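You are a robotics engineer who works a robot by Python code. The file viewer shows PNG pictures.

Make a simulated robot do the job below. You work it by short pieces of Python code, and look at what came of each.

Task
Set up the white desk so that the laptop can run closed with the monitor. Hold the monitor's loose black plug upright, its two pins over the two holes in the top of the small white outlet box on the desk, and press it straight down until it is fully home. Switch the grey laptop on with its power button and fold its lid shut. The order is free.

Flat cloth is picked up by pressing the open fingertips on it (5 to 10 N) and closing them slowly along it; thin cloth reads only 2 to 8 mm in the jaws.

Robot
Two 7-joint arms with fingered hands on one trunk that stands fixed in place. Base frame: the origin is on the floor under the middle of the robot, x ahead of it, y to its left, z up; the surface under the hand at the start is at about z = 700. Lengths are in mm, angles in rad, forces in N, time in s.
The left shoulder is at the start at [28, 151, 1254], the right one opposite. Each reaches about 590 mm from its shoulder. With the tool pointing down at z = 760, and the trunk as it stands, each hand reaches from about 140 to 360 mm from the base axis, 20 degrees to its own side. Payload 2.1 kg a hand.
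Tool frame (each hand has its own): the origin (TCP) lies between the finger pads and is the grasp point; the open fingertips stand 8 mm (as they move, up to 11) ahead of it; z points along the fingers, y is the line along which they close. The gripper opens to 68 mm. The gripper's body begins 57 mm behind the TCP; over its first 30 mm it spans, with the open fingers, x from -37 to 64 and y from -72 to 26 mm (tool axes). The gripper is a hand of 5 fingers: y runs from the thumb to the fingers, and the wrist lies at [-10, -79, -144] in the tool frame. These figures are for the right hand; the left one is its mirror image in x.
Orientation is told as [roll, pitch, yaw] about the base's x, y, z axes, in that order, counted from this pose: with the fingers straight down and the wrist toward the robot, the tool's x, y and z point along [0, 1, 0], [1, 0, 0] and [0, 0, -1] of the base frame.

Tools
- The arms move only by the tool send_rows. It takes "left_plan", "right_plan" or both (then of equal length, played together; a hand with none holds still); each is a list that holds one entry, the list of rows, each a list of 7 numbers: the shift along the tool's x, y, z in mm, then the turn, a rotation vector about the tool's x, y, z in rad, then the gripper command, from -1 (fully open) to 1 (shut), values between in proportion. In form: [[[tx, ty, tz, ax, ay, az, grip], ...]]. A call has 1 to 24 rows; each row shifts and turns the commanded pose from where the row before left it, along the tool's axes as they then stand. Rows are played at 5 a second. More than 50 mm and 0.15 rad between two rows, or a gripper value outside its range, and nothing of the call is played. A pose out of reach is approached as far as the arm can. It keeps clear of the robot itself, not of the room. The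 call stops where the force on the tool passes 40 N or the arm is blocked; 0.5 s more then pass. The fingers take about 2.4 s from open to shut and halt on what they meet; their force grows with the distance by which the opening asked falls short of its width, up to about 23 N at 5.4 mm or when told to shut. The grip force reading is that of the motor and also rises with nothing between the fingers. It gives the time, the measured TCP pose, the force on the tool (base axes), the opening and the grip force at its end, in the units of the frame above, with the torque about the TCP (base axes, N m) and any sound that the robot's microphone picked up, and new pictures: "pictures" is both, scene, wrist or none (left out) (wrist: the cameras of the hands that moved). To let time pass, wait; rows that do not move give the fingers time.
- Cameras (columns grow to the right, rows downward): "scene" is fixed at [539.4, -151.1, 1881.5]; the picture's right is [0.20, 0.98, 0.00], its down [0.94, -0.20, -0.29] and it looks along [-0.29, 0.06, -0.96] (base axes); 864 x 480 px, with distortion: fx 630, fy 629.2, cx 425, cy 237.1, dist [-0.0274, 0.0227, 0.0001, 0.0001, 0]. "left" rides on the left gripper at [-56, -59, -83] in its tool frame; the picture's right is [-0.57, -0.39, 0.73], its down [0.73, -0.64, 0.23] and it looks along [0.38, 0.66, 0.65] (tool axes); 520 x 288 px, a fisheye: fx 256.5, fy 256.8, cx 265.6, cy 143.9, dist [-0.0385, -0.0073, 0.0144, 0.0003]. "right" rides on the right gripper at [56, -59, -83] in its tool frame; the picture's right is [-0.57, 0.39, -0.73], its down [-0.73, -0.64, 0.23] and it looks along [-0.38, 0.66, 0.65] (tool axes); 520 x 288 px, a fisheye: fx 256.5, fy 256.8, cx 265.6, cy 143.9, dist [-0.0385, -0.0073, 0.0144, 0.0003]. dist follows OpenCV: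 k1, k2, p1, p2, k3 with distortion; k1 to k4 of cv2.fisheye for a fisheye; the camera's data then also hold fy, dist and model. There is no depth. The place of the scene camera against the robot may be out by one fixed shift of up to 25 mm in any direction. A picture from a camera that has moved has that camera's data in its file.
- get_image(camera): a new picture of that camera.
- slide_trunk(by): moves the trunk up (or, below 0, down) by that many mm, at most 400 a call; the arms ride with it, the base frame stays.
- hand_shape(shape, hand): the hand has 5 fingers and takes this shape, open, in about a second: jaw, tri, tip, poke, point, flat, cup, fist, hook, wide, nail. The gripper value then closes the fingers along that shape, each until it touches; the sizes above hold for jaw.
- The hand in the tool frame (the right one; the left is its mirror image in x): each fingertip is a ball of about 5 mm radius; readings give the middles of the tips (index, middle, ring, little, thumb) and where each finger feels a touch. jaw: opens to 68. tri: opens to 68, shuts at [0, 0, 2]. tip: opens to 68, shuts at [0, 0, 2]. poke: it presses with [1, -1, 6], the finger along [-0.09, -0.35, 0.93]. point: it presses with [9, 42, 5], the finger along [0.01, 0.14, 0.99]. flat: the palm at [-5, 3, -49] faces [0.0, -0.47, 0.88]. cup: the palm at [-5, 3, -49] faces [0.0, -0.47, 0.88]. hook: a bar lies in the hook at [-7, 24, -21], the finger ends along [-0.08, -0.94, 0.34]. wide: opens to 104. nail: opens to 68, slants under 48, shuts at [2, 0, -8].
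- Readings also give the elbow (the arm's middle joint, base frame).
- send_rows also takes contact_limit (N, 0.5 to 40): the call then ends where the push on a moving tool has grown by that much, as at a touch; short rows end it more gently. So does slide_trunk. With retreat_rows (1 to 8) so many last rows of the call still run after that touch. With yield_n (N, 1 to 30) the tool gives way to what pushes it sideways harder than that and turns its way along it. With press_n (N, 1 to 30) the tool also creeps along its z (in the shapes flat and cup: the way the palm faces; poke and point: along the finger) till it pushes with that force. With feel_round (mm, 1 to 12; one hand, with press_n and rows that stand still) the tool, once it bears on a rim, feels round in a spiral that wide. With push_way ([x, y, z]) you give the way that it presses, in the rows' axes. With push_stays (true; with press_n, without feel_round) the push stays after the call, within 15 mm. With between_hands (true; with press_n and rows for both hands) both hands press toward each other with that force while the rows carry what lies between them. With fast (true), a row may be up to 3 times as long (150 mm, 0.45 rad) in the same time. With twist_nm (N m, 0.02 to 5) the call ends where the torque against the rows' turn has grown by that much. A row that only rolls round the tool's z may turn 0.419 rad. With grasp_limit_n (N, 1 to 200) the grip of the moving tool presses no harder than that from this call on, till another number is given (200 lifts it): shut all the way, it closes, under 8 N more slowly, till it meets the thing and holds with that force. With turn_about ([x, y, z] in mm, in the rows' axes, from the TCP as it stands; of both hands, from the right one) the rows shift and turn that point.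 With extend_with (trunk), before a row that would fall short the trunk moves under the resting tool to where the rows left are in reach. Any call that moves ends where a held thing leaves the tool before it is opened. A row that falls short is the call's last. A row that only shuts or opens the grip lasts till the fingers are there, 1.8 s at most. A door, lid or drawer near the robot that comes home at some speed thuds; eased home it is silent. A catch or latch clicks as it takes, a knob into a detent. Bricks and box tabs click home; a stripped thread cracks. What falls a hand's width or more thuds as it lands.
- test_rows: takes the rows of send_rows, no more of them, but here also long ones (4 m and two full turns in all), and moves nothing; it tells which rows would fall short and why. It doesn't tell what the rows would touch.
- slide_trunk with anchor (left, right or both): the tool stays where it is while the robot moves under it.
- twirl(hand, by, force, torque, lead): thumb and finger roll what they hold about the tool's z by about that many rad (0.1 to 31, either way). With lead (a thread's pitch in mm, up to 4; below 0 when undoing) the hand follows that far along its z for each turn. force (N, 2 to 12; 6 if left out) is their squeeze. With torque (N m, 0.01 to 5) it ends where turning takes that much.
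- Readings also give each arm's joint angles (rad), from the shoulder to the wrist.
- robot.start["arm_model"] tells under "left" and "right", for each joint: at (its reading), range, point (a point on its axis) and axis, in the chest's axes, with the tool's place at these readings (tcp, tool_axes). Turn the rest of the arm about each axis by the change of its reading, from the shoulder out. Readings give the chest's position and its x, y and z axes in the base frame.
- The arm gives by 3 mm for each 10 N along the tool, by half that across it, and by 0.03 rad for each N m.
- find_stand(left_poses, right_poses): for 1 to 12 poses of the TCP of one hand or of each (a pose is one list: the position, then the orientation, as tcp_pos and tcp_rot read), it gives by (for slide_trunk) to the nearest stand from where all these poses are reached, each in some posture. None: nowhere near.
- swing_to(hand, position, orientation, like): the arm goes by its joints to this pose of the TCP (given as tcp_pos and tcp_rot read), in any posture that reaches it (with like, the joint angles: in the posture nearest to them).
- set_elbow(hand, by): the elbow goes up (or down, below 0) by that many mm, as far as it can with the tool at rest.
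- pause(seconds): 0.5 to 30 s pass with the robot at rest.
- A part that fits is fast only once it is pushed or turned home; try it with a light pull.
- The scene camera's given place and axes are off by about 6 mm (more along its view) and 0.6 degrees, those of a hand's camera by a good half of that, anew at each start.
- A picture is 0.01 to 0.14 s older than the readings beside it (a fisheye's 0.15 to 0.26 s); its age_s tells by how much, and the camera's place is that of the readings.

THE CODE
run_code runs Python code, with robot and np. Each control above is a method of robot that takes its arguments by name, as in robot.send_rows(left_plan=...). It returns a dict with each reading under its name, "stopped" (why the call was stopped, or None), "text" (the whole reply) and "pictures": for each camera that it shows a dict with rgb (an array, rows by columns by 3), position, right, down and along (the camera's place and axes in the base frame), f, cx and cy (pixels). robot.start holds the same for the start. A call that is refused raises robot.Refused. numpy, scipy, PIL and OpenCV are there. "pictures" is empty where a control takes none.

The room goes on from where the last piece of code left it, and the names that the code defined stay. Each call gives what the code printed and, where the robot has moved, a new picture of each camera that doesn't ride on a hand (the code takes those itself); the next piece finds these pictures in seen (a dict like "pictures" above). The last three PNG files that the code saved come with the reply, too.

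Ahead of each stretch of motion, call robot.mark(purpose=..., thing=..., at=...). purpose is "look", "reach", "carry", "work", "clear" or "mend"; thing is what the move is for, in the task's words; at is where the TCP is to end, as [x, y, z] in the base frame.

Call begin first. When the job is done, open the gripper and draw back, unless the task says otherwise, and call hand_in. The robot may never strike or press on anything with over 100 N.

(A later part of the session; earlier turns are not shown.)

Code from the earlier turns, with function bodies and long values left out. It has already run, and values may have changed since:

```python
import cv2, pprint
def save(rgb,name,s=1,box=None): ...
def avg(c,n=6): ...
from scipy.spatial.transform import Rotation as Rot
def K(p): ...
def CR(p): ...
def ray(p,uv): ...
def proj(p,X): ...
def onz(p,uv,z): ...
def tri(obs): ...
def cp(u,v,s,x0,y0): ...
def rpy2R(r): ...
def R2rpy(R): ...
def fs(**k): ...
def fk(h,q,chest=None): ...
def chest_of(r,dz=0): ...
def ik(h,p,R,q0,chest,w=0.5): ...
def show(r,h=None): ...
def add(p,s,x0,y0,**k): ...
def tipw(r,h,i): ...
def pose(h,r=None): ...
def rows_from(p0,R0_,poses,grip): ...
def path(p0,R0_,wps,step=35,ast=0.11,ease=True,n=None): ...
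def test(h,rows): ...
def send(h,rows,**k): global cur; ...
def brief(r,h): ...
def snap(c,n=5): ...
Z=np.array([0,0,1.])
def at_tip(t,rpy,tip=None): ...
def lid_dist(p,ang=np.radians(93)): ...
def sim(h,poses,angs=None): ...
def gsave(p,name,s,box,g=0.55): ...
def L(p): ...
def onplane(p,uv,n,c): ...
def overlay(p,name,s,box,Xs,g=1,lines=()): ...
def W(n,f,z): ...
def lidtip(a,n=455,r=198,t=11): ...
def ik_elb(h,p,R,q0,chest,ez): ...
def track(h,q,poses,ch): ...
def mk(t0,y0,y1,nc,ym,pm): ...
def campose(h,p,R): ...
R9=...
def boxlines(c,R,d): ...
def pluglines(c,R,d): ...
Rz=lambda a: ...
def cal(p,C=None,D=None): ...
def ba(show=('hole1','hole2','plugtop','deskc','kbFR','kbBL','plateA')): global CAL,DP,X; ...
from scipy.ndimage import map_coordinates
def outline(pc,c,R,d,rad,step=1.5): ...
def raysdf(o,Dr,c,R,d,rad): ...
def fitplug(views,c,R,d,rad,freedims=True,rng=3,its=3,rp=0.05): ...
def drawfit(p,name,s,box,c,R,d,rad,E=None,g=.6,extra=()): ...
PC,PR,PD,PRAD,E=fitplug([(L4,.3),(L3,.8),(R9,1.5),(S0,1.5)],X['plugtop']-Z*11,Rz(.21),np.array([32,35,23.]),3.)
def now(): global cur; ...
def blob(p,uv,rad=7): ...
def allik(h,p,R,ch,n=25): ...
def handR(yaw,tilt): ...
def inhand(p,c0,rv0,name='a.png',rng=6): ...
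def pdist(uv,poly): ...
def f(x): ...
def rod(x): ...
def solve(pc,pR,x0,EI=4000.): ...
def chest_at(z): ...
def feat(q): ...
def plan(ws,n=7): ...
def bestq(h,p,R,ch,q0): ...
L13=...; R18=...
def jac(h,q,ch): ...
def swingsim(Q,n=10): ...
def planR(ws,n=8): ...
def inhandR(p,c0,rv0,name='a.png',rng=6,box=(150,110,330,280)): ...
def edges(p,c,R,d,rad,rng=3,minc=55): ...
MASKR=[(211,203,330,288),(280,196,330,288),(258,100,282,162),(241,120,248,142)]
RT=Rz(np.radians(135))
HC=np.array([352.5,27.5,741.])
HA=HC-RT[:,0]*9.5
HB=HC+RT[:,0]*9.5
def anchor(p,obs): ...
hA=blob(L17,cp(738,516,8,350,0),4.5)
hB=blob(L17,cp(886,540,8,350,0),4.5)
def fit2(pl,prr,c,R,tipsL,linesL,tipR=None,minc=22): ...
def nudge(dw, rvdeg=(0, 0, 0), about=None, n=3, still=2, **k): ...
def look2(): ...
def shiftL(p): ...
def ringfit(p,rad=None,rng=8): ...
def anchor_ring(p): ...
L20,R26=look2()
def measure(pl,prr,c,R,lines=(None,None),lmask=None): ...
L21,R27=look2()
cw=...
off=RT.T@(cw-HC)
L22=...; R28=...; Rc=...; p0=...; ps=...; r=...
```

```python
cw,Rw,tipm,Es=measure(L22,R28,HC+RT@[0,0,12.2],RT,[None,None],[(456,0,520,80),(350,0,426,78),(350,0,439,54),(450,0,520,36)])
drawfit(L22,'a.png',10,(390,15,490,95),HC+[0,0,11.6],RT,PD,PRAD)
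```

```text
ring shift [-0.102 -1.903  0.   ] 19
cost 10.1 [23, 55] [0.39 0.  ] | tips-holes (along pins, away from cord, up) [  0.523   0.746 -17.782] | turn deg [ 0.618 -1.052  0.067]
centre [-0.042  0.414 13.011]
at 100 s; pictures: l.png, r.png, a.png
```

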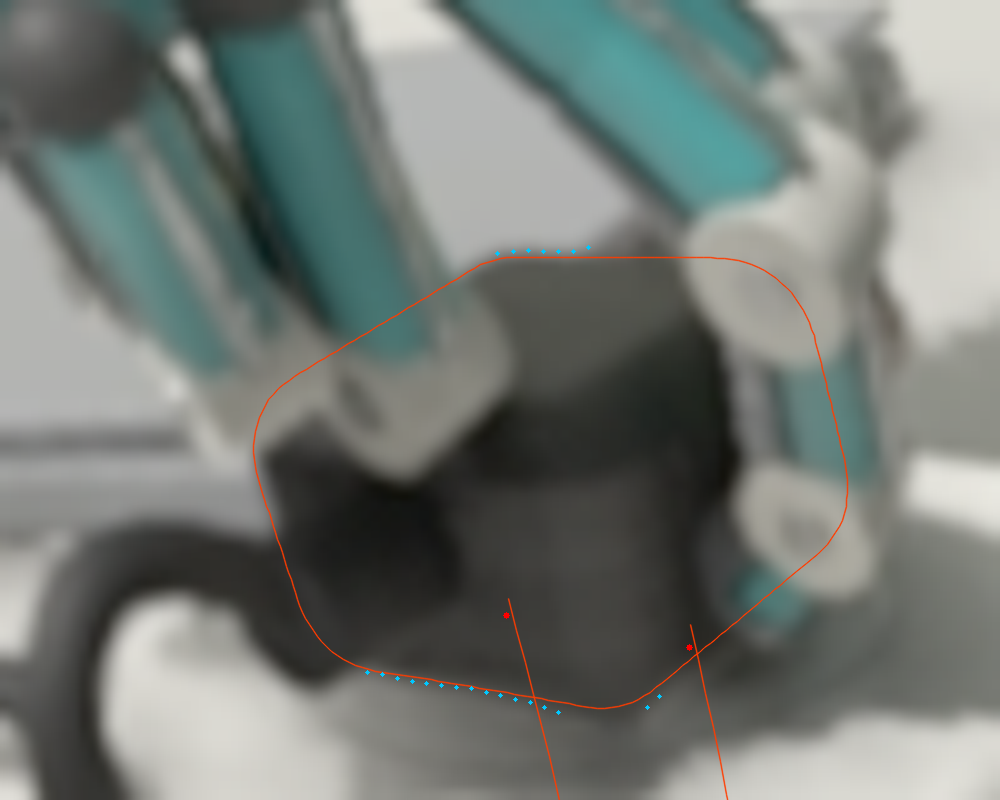

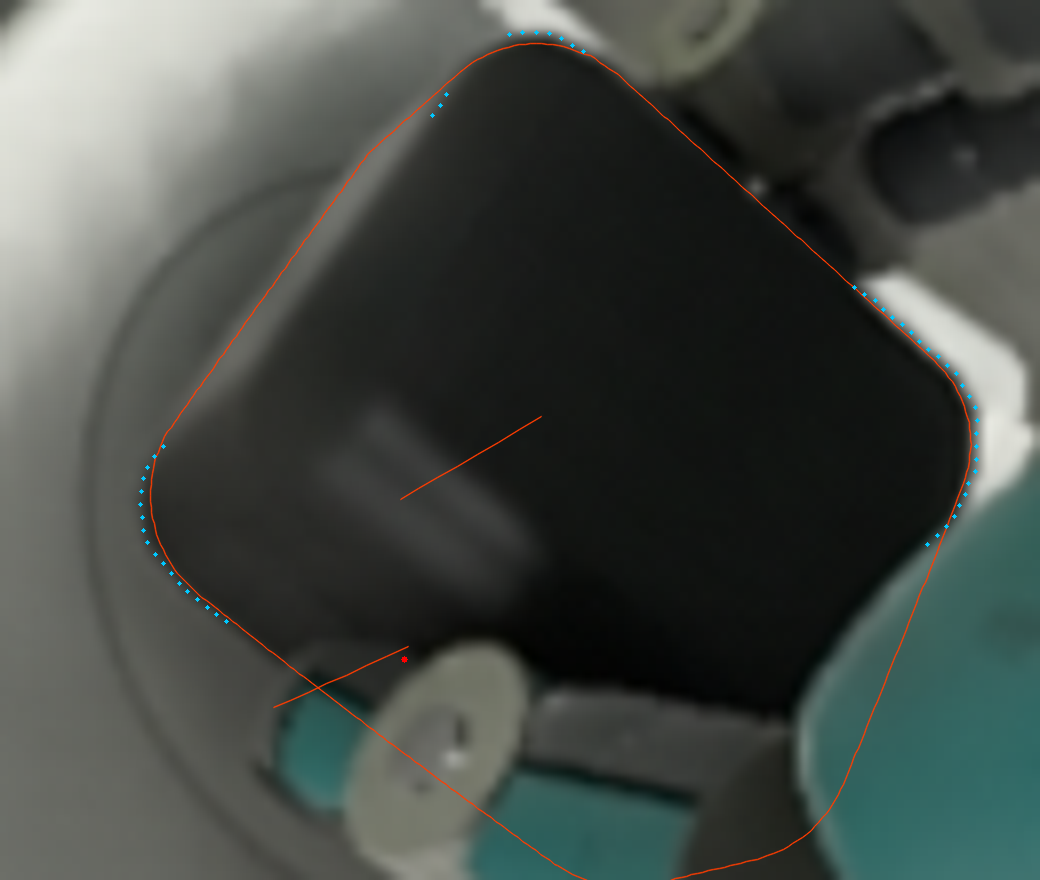

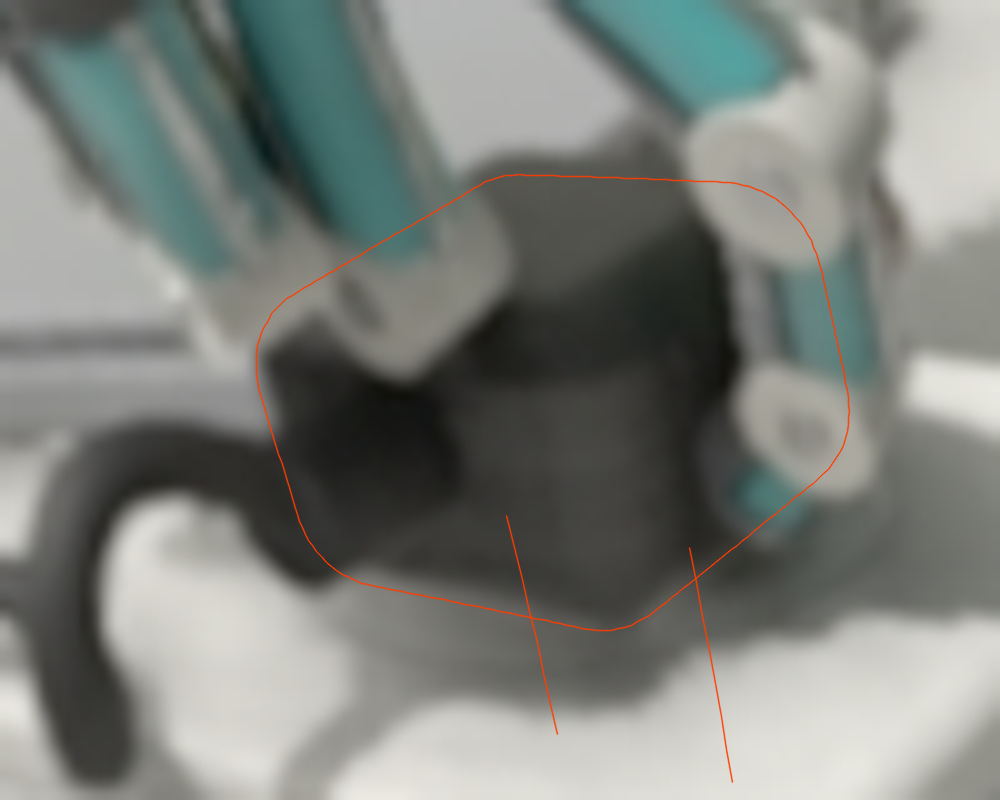

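```python
def topedge(p):
    s=shiftL(p);g=p['rgb'].mean(2);out=[]
    for xs,y0,y1 in [(np.arange(442,448),24,37),(np.arange(430,440),67,79)]:
        v=[]
        for x in xs:
            ys=np.arange(y0,y1,.1);pr_=map_coordinates(g,[ys+s[1],np.full_like(ys,x+s[0])],order=3);d=np.abs(np.gradient(pr_));d=np.clip(d-.5*d.max(),0,None);v.append(ys@d/d.sum())
        out.append(np.mean(v))
    return np.array(out)
print(topedge(L22))
p0,Rc=pose('right')
r=send('right',rows_from(p0,Rc,[(p0-Z*k*1.2,Rc) for k in (1,2,3)],1)+[[0,0,0,0,0,0,1]],contact_limit=10);brief(r,'right')
L23,R29=look2();print(topedge(L23))
```

```text
[27.61  70.744]
stopped None t 100.7
   right_tcp_pos [353.7, 28.0, 747.5]
   right_tcp_rot [0.261, -0.026, 2.361]
   right_force [0.6, -2.0, 29.6]
   right_ft_torque [0.06, 0.05, 0.15]
   right_finger_gap 25.6
   right_gripper_force 23.3
   right_shape tri
   right_fingertips [[6.5, 20.9, 2.1], [-5.2, 21.0, 1.8], [-16.0, -3.5, -42.9], [-24.4, -4.5, -46.3], [3.7, -19.4, 1.2]]
   right_touch [[5.3, 19.2, 2.0], [-5.9, 18.8, 1.6], None, None, [2.9, -16.9, 1.5]]
   right_joint angles [1.518, -0.22, -1.463, 0.312, 1.958, -1.808, -1.716]
   right_elbow [260.0, -79.1, 920.9]
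   right joints allow a turn about the tool's z of [0.0, 0.0]
   chest position [39.8, 1.2, 965.1]
[27.452 70.493]
at 101 s; pictures: scene, l.png, r.png
```

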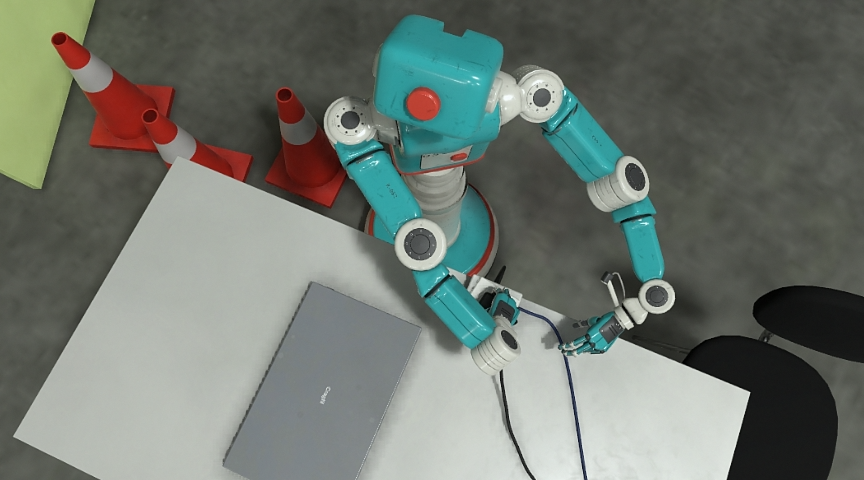

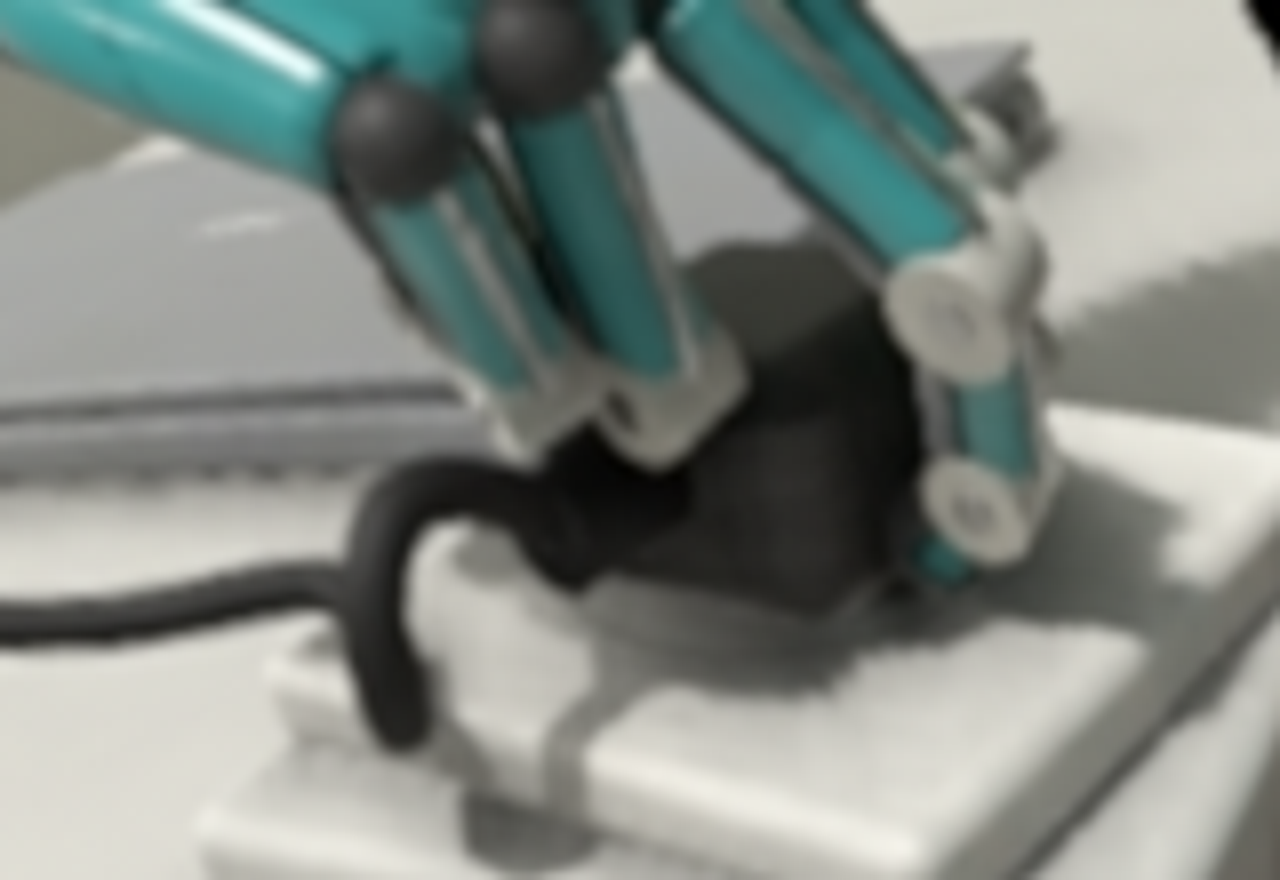

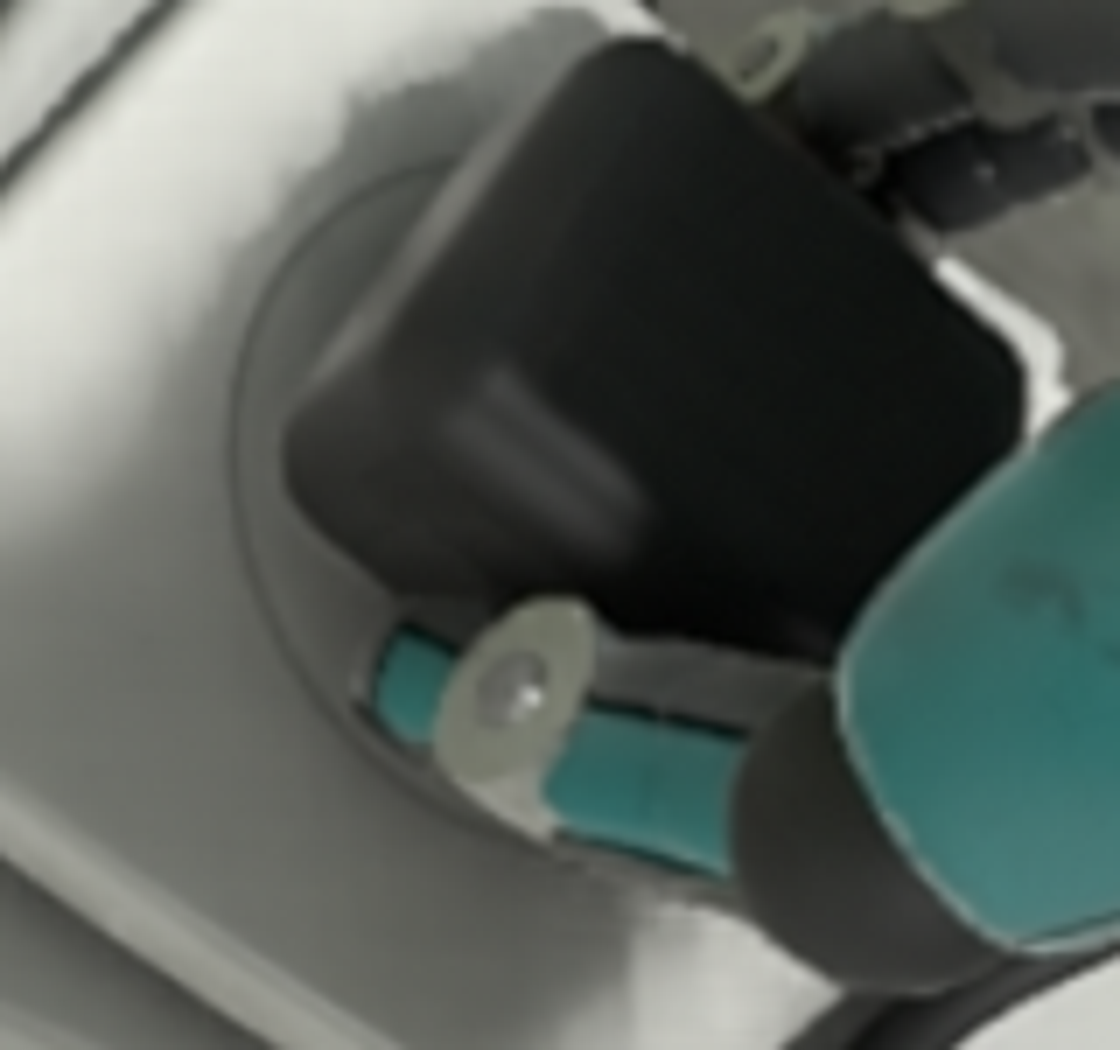

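```python
def up(ds):
    p0,Rc=pose('right');r=send('right',[[*map(float,Rc.T@Z*d),0,0,0,1] for d in ds]);print(r['stopped'],r['right_tcp_pos'],r['right_force'],r.get('heard'));return r
r=up([2.5,2.5,2.0])
for _ in range(3):
    fz=r['right_force'][2]
    if fz<-1.5: break
    r=up([float(np.clip((fz+3)*.3,.7,3))])
L24=snap('left',6);print(topedge(L24))
```

```text
None [353.2, 25.3, 749.4] [-0.8, -0.8, 9.7] None
None [354.1, 26.4, 750.3] [-1.0, -2.0, 3.0] None
None [354.6, 26.5, 750.7] [-4.2, -2.0, 1.5] None
None [352.8, 25.2, 749.5] [-3.7, -3.3, -1.2] None
[28.014 71.106]
at 103 s; pictures: scene
```

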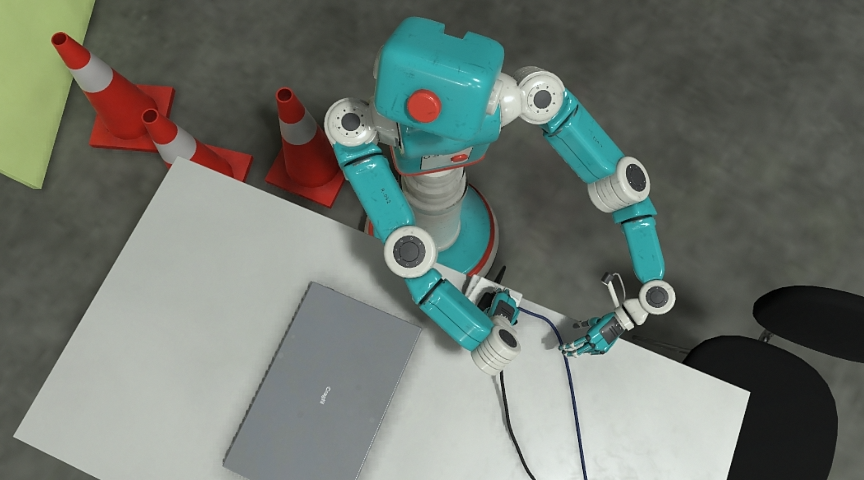

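```python
p0,Rc=pose('right');end=np.array([375,-110,850.])
ps=path(p0,Rc,[(p0+[-1,-1,45],Rc),(np.array([355,-15,830.]),rpy2R([.12,0,1.9])),(end,rpy2R([0.1,-.1,1.3]))],step=20,ast=.12)
rows=[[0,0,0,0,0,0,-.55]]*2+rows_from(p0,Rc,ps,[-.55]*4+[-1]*(len(ps)-4))+[[0,0,0,0,0,0,-1]]*2
t=robot.test_rows(right_plan=[rows])['text'];print(len(rows),t)
if t.startswith('every'):
    robot.mark(purpose='clear',thing="the monitor's black plug",at=end.tolist())
    r=send('right',rows[:2]);print(r['stopped'],r['right_finger_gap'],r['right_force'],r.get('right_touch'))
    if r['right_finger_gap']>46:
        r=send('right',rows[2:]);brief(r,'right')
        L25=snap('left',8);R30=snap('right',8);print(topedge(L25))
        gsave(L25,'l.png',5,(270,0,520,160),.8);gsave(R30,'r.png',3,(0,0,520,288),.8)
```

```text
19 every row is in reach
right fingertips at the last pose, as now bent (base frame): [[375.0, -87.0, 852.0], [385.0, -91.0, 850.0], [391.0, -122.0, 892.0], [399.0, -126.0, 894.0], [367.0, -127.0, 848.0]]
None 53.0 [1.3, 1.1, -0.3] None
stopped None t 109.4
   right_tcp_pos [375.6, -109.3, 851.3]
   right_tcp_rot [0.097, -0.105, 1.3]
   right_force [0.0, -0.1, -0.6]
   right_mean force [0.28, 0.0, -0.01]
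   right_ft_torque [0.0, 0.04, -0.03]
   right_finger_gap 62.8
   right_gripper_force 0.1
   right_shape tri
   right_fingertips [[5.7, 39.0, 1.4], [-5.1, 38.8, 2.4], [-15.2, -5.1, -36.9], [-23.4, -6.1, -41.4], [0.4, -38.9, 1.6]]
   right_joint angles [1.625, 0.967, -1.3, 1.693, 2.025, -1.173, -0.616]
   right_elbow [200.6, -314.1, 950.1]
   right joints allow a turn about the tool's z of [3.84, -2.094]
   chest position [42.3, -0.2, 963.6]
[28.055 72.049]
at 109 s; pictures: scene, l.png, r.png
```

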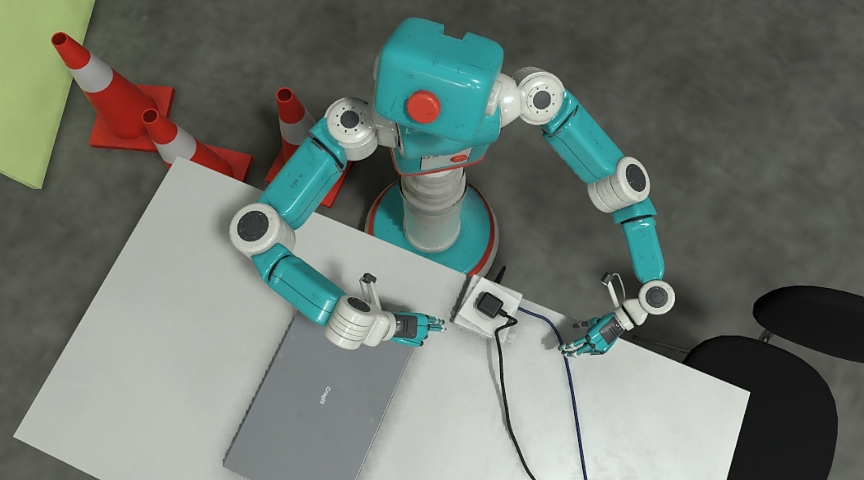

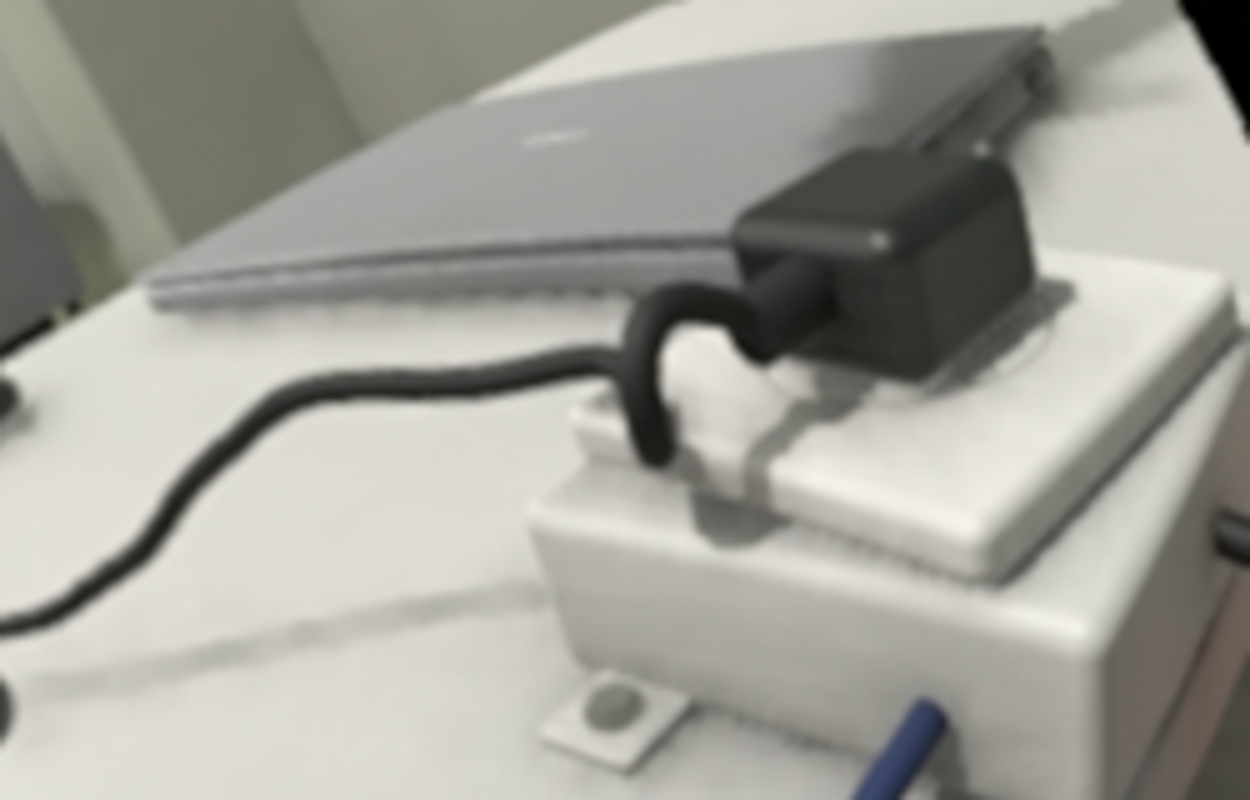

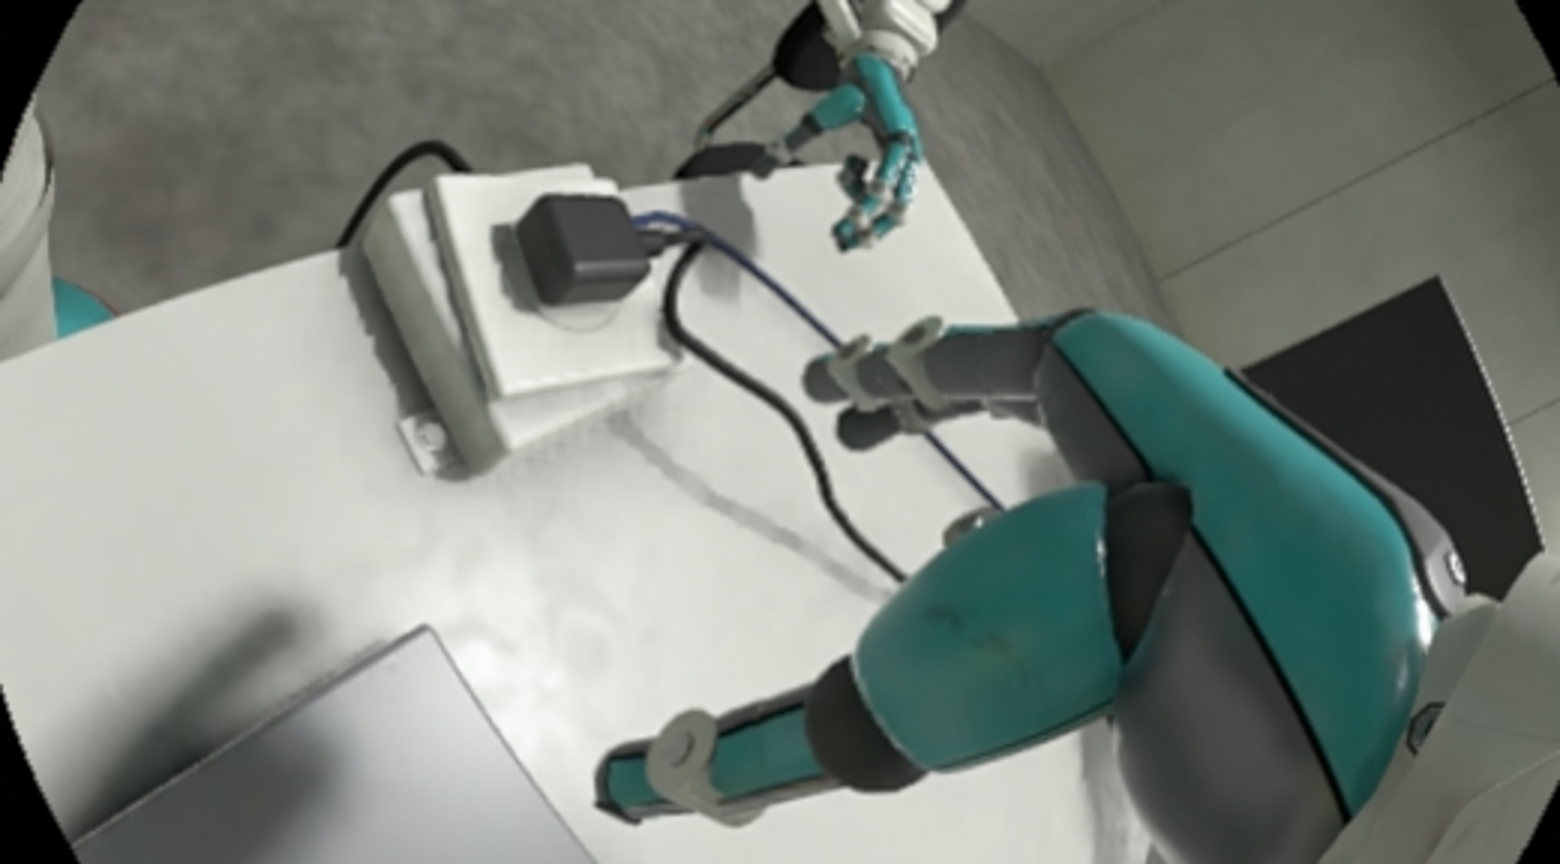

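```python
s=shiftL(L25);anchor(L25,[(HA,hA+s),(HB,hB+s)]);L25['mask']=[(350,52,428,80)]
c,R,_,_,E=fitplug([(L25,.05),(R30,1.5)],HC+[0,0,12.5],RT,PD+.4,PRAD,freedims=False,rng=3,rp=.02,its=4)
print(RT.T@(c-HC),np.degrees(cv2.Rodrigues(RT.T@R)[0].ravel()))
print('monitor foot before/after the pull',np.abs(R9['rgb'][30:85,262:335]-R18['rgb'][30:85,262:335]).mean())
gsave(L25,'a.png',12,(395,5,495,90),.6)
save(np.concatenate([R9['rgb'][0:100,230:440],R18['rgb'][0:100,230:440]],0),'b.png',4)
print('lid corner',L(tri([(cal(L13),cp(803,224,5,270,0)),(cal(R9),cp(239,317,2,0,0))])[0]))
```

```text
c [352.676  31.441 754.85 ] rpy deg [ -0.24    1.31  134.772] d [35.899 39.75  23.615] rad 6.77 n [53, 63] cost 21.8 shifts [-0.001 -0.001  0.     1.084  2.696 -0.048]
[ 2.662 -2.911 13.85 ] [-0.237  1.31  -0.226]
monitor foot before/after the pull 15.629455514044555
lid corner [355.358 123.511 722.619]
at 109 s; pictures: a.png, b.png
```

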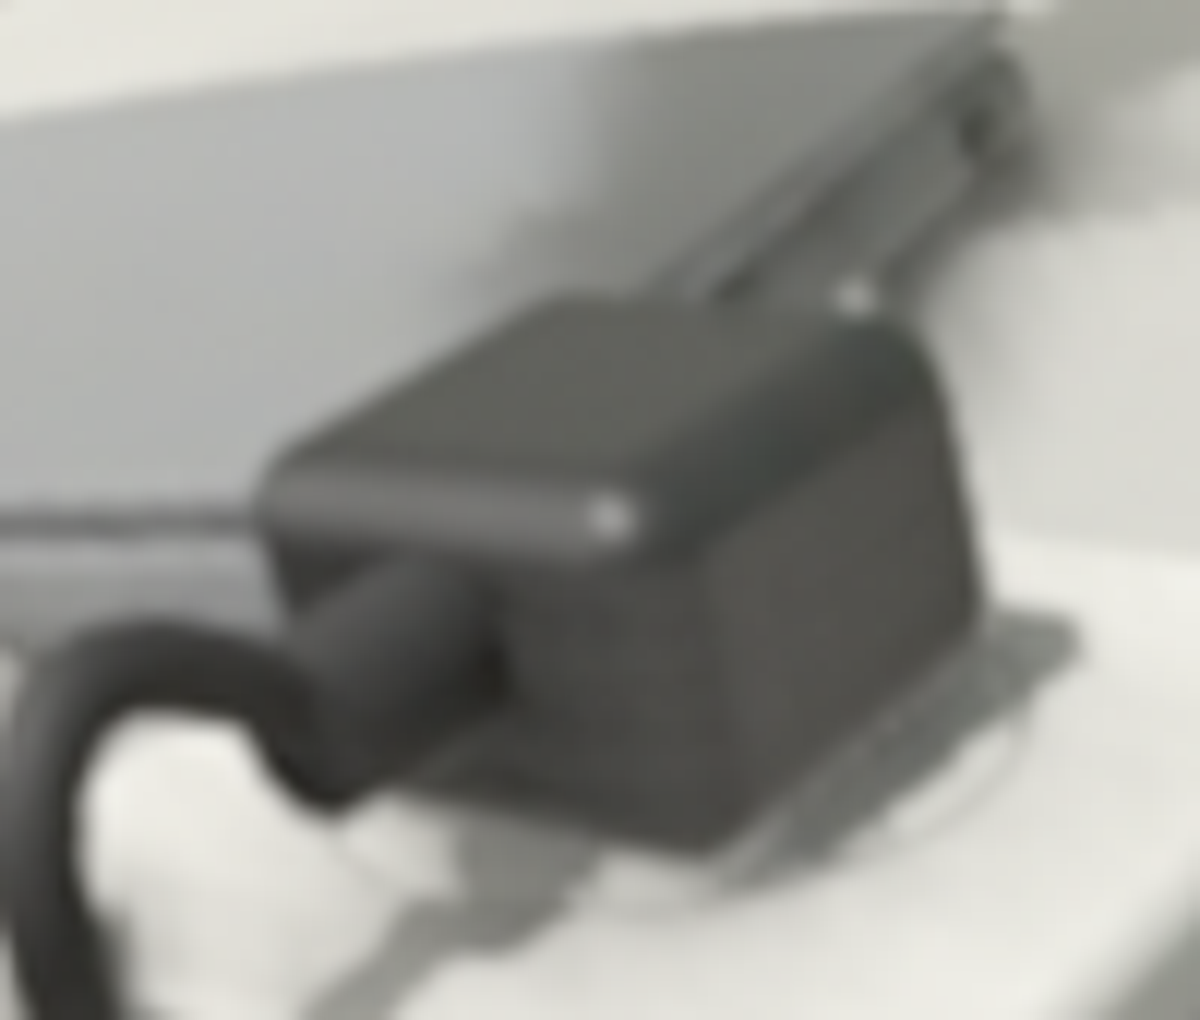

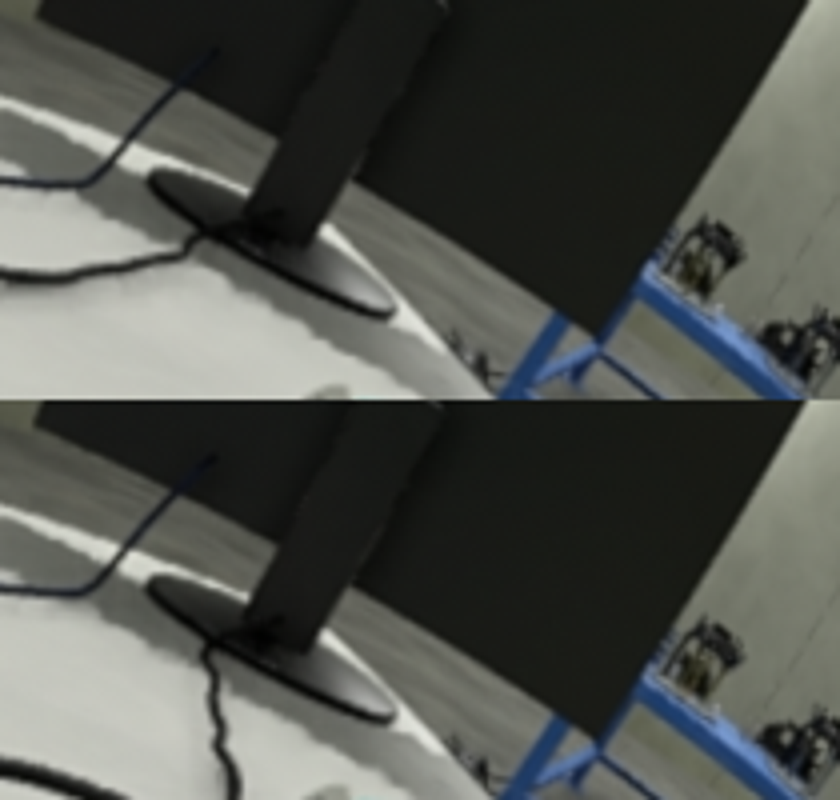

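Request:
hand_in()

```text
Handed in.
```

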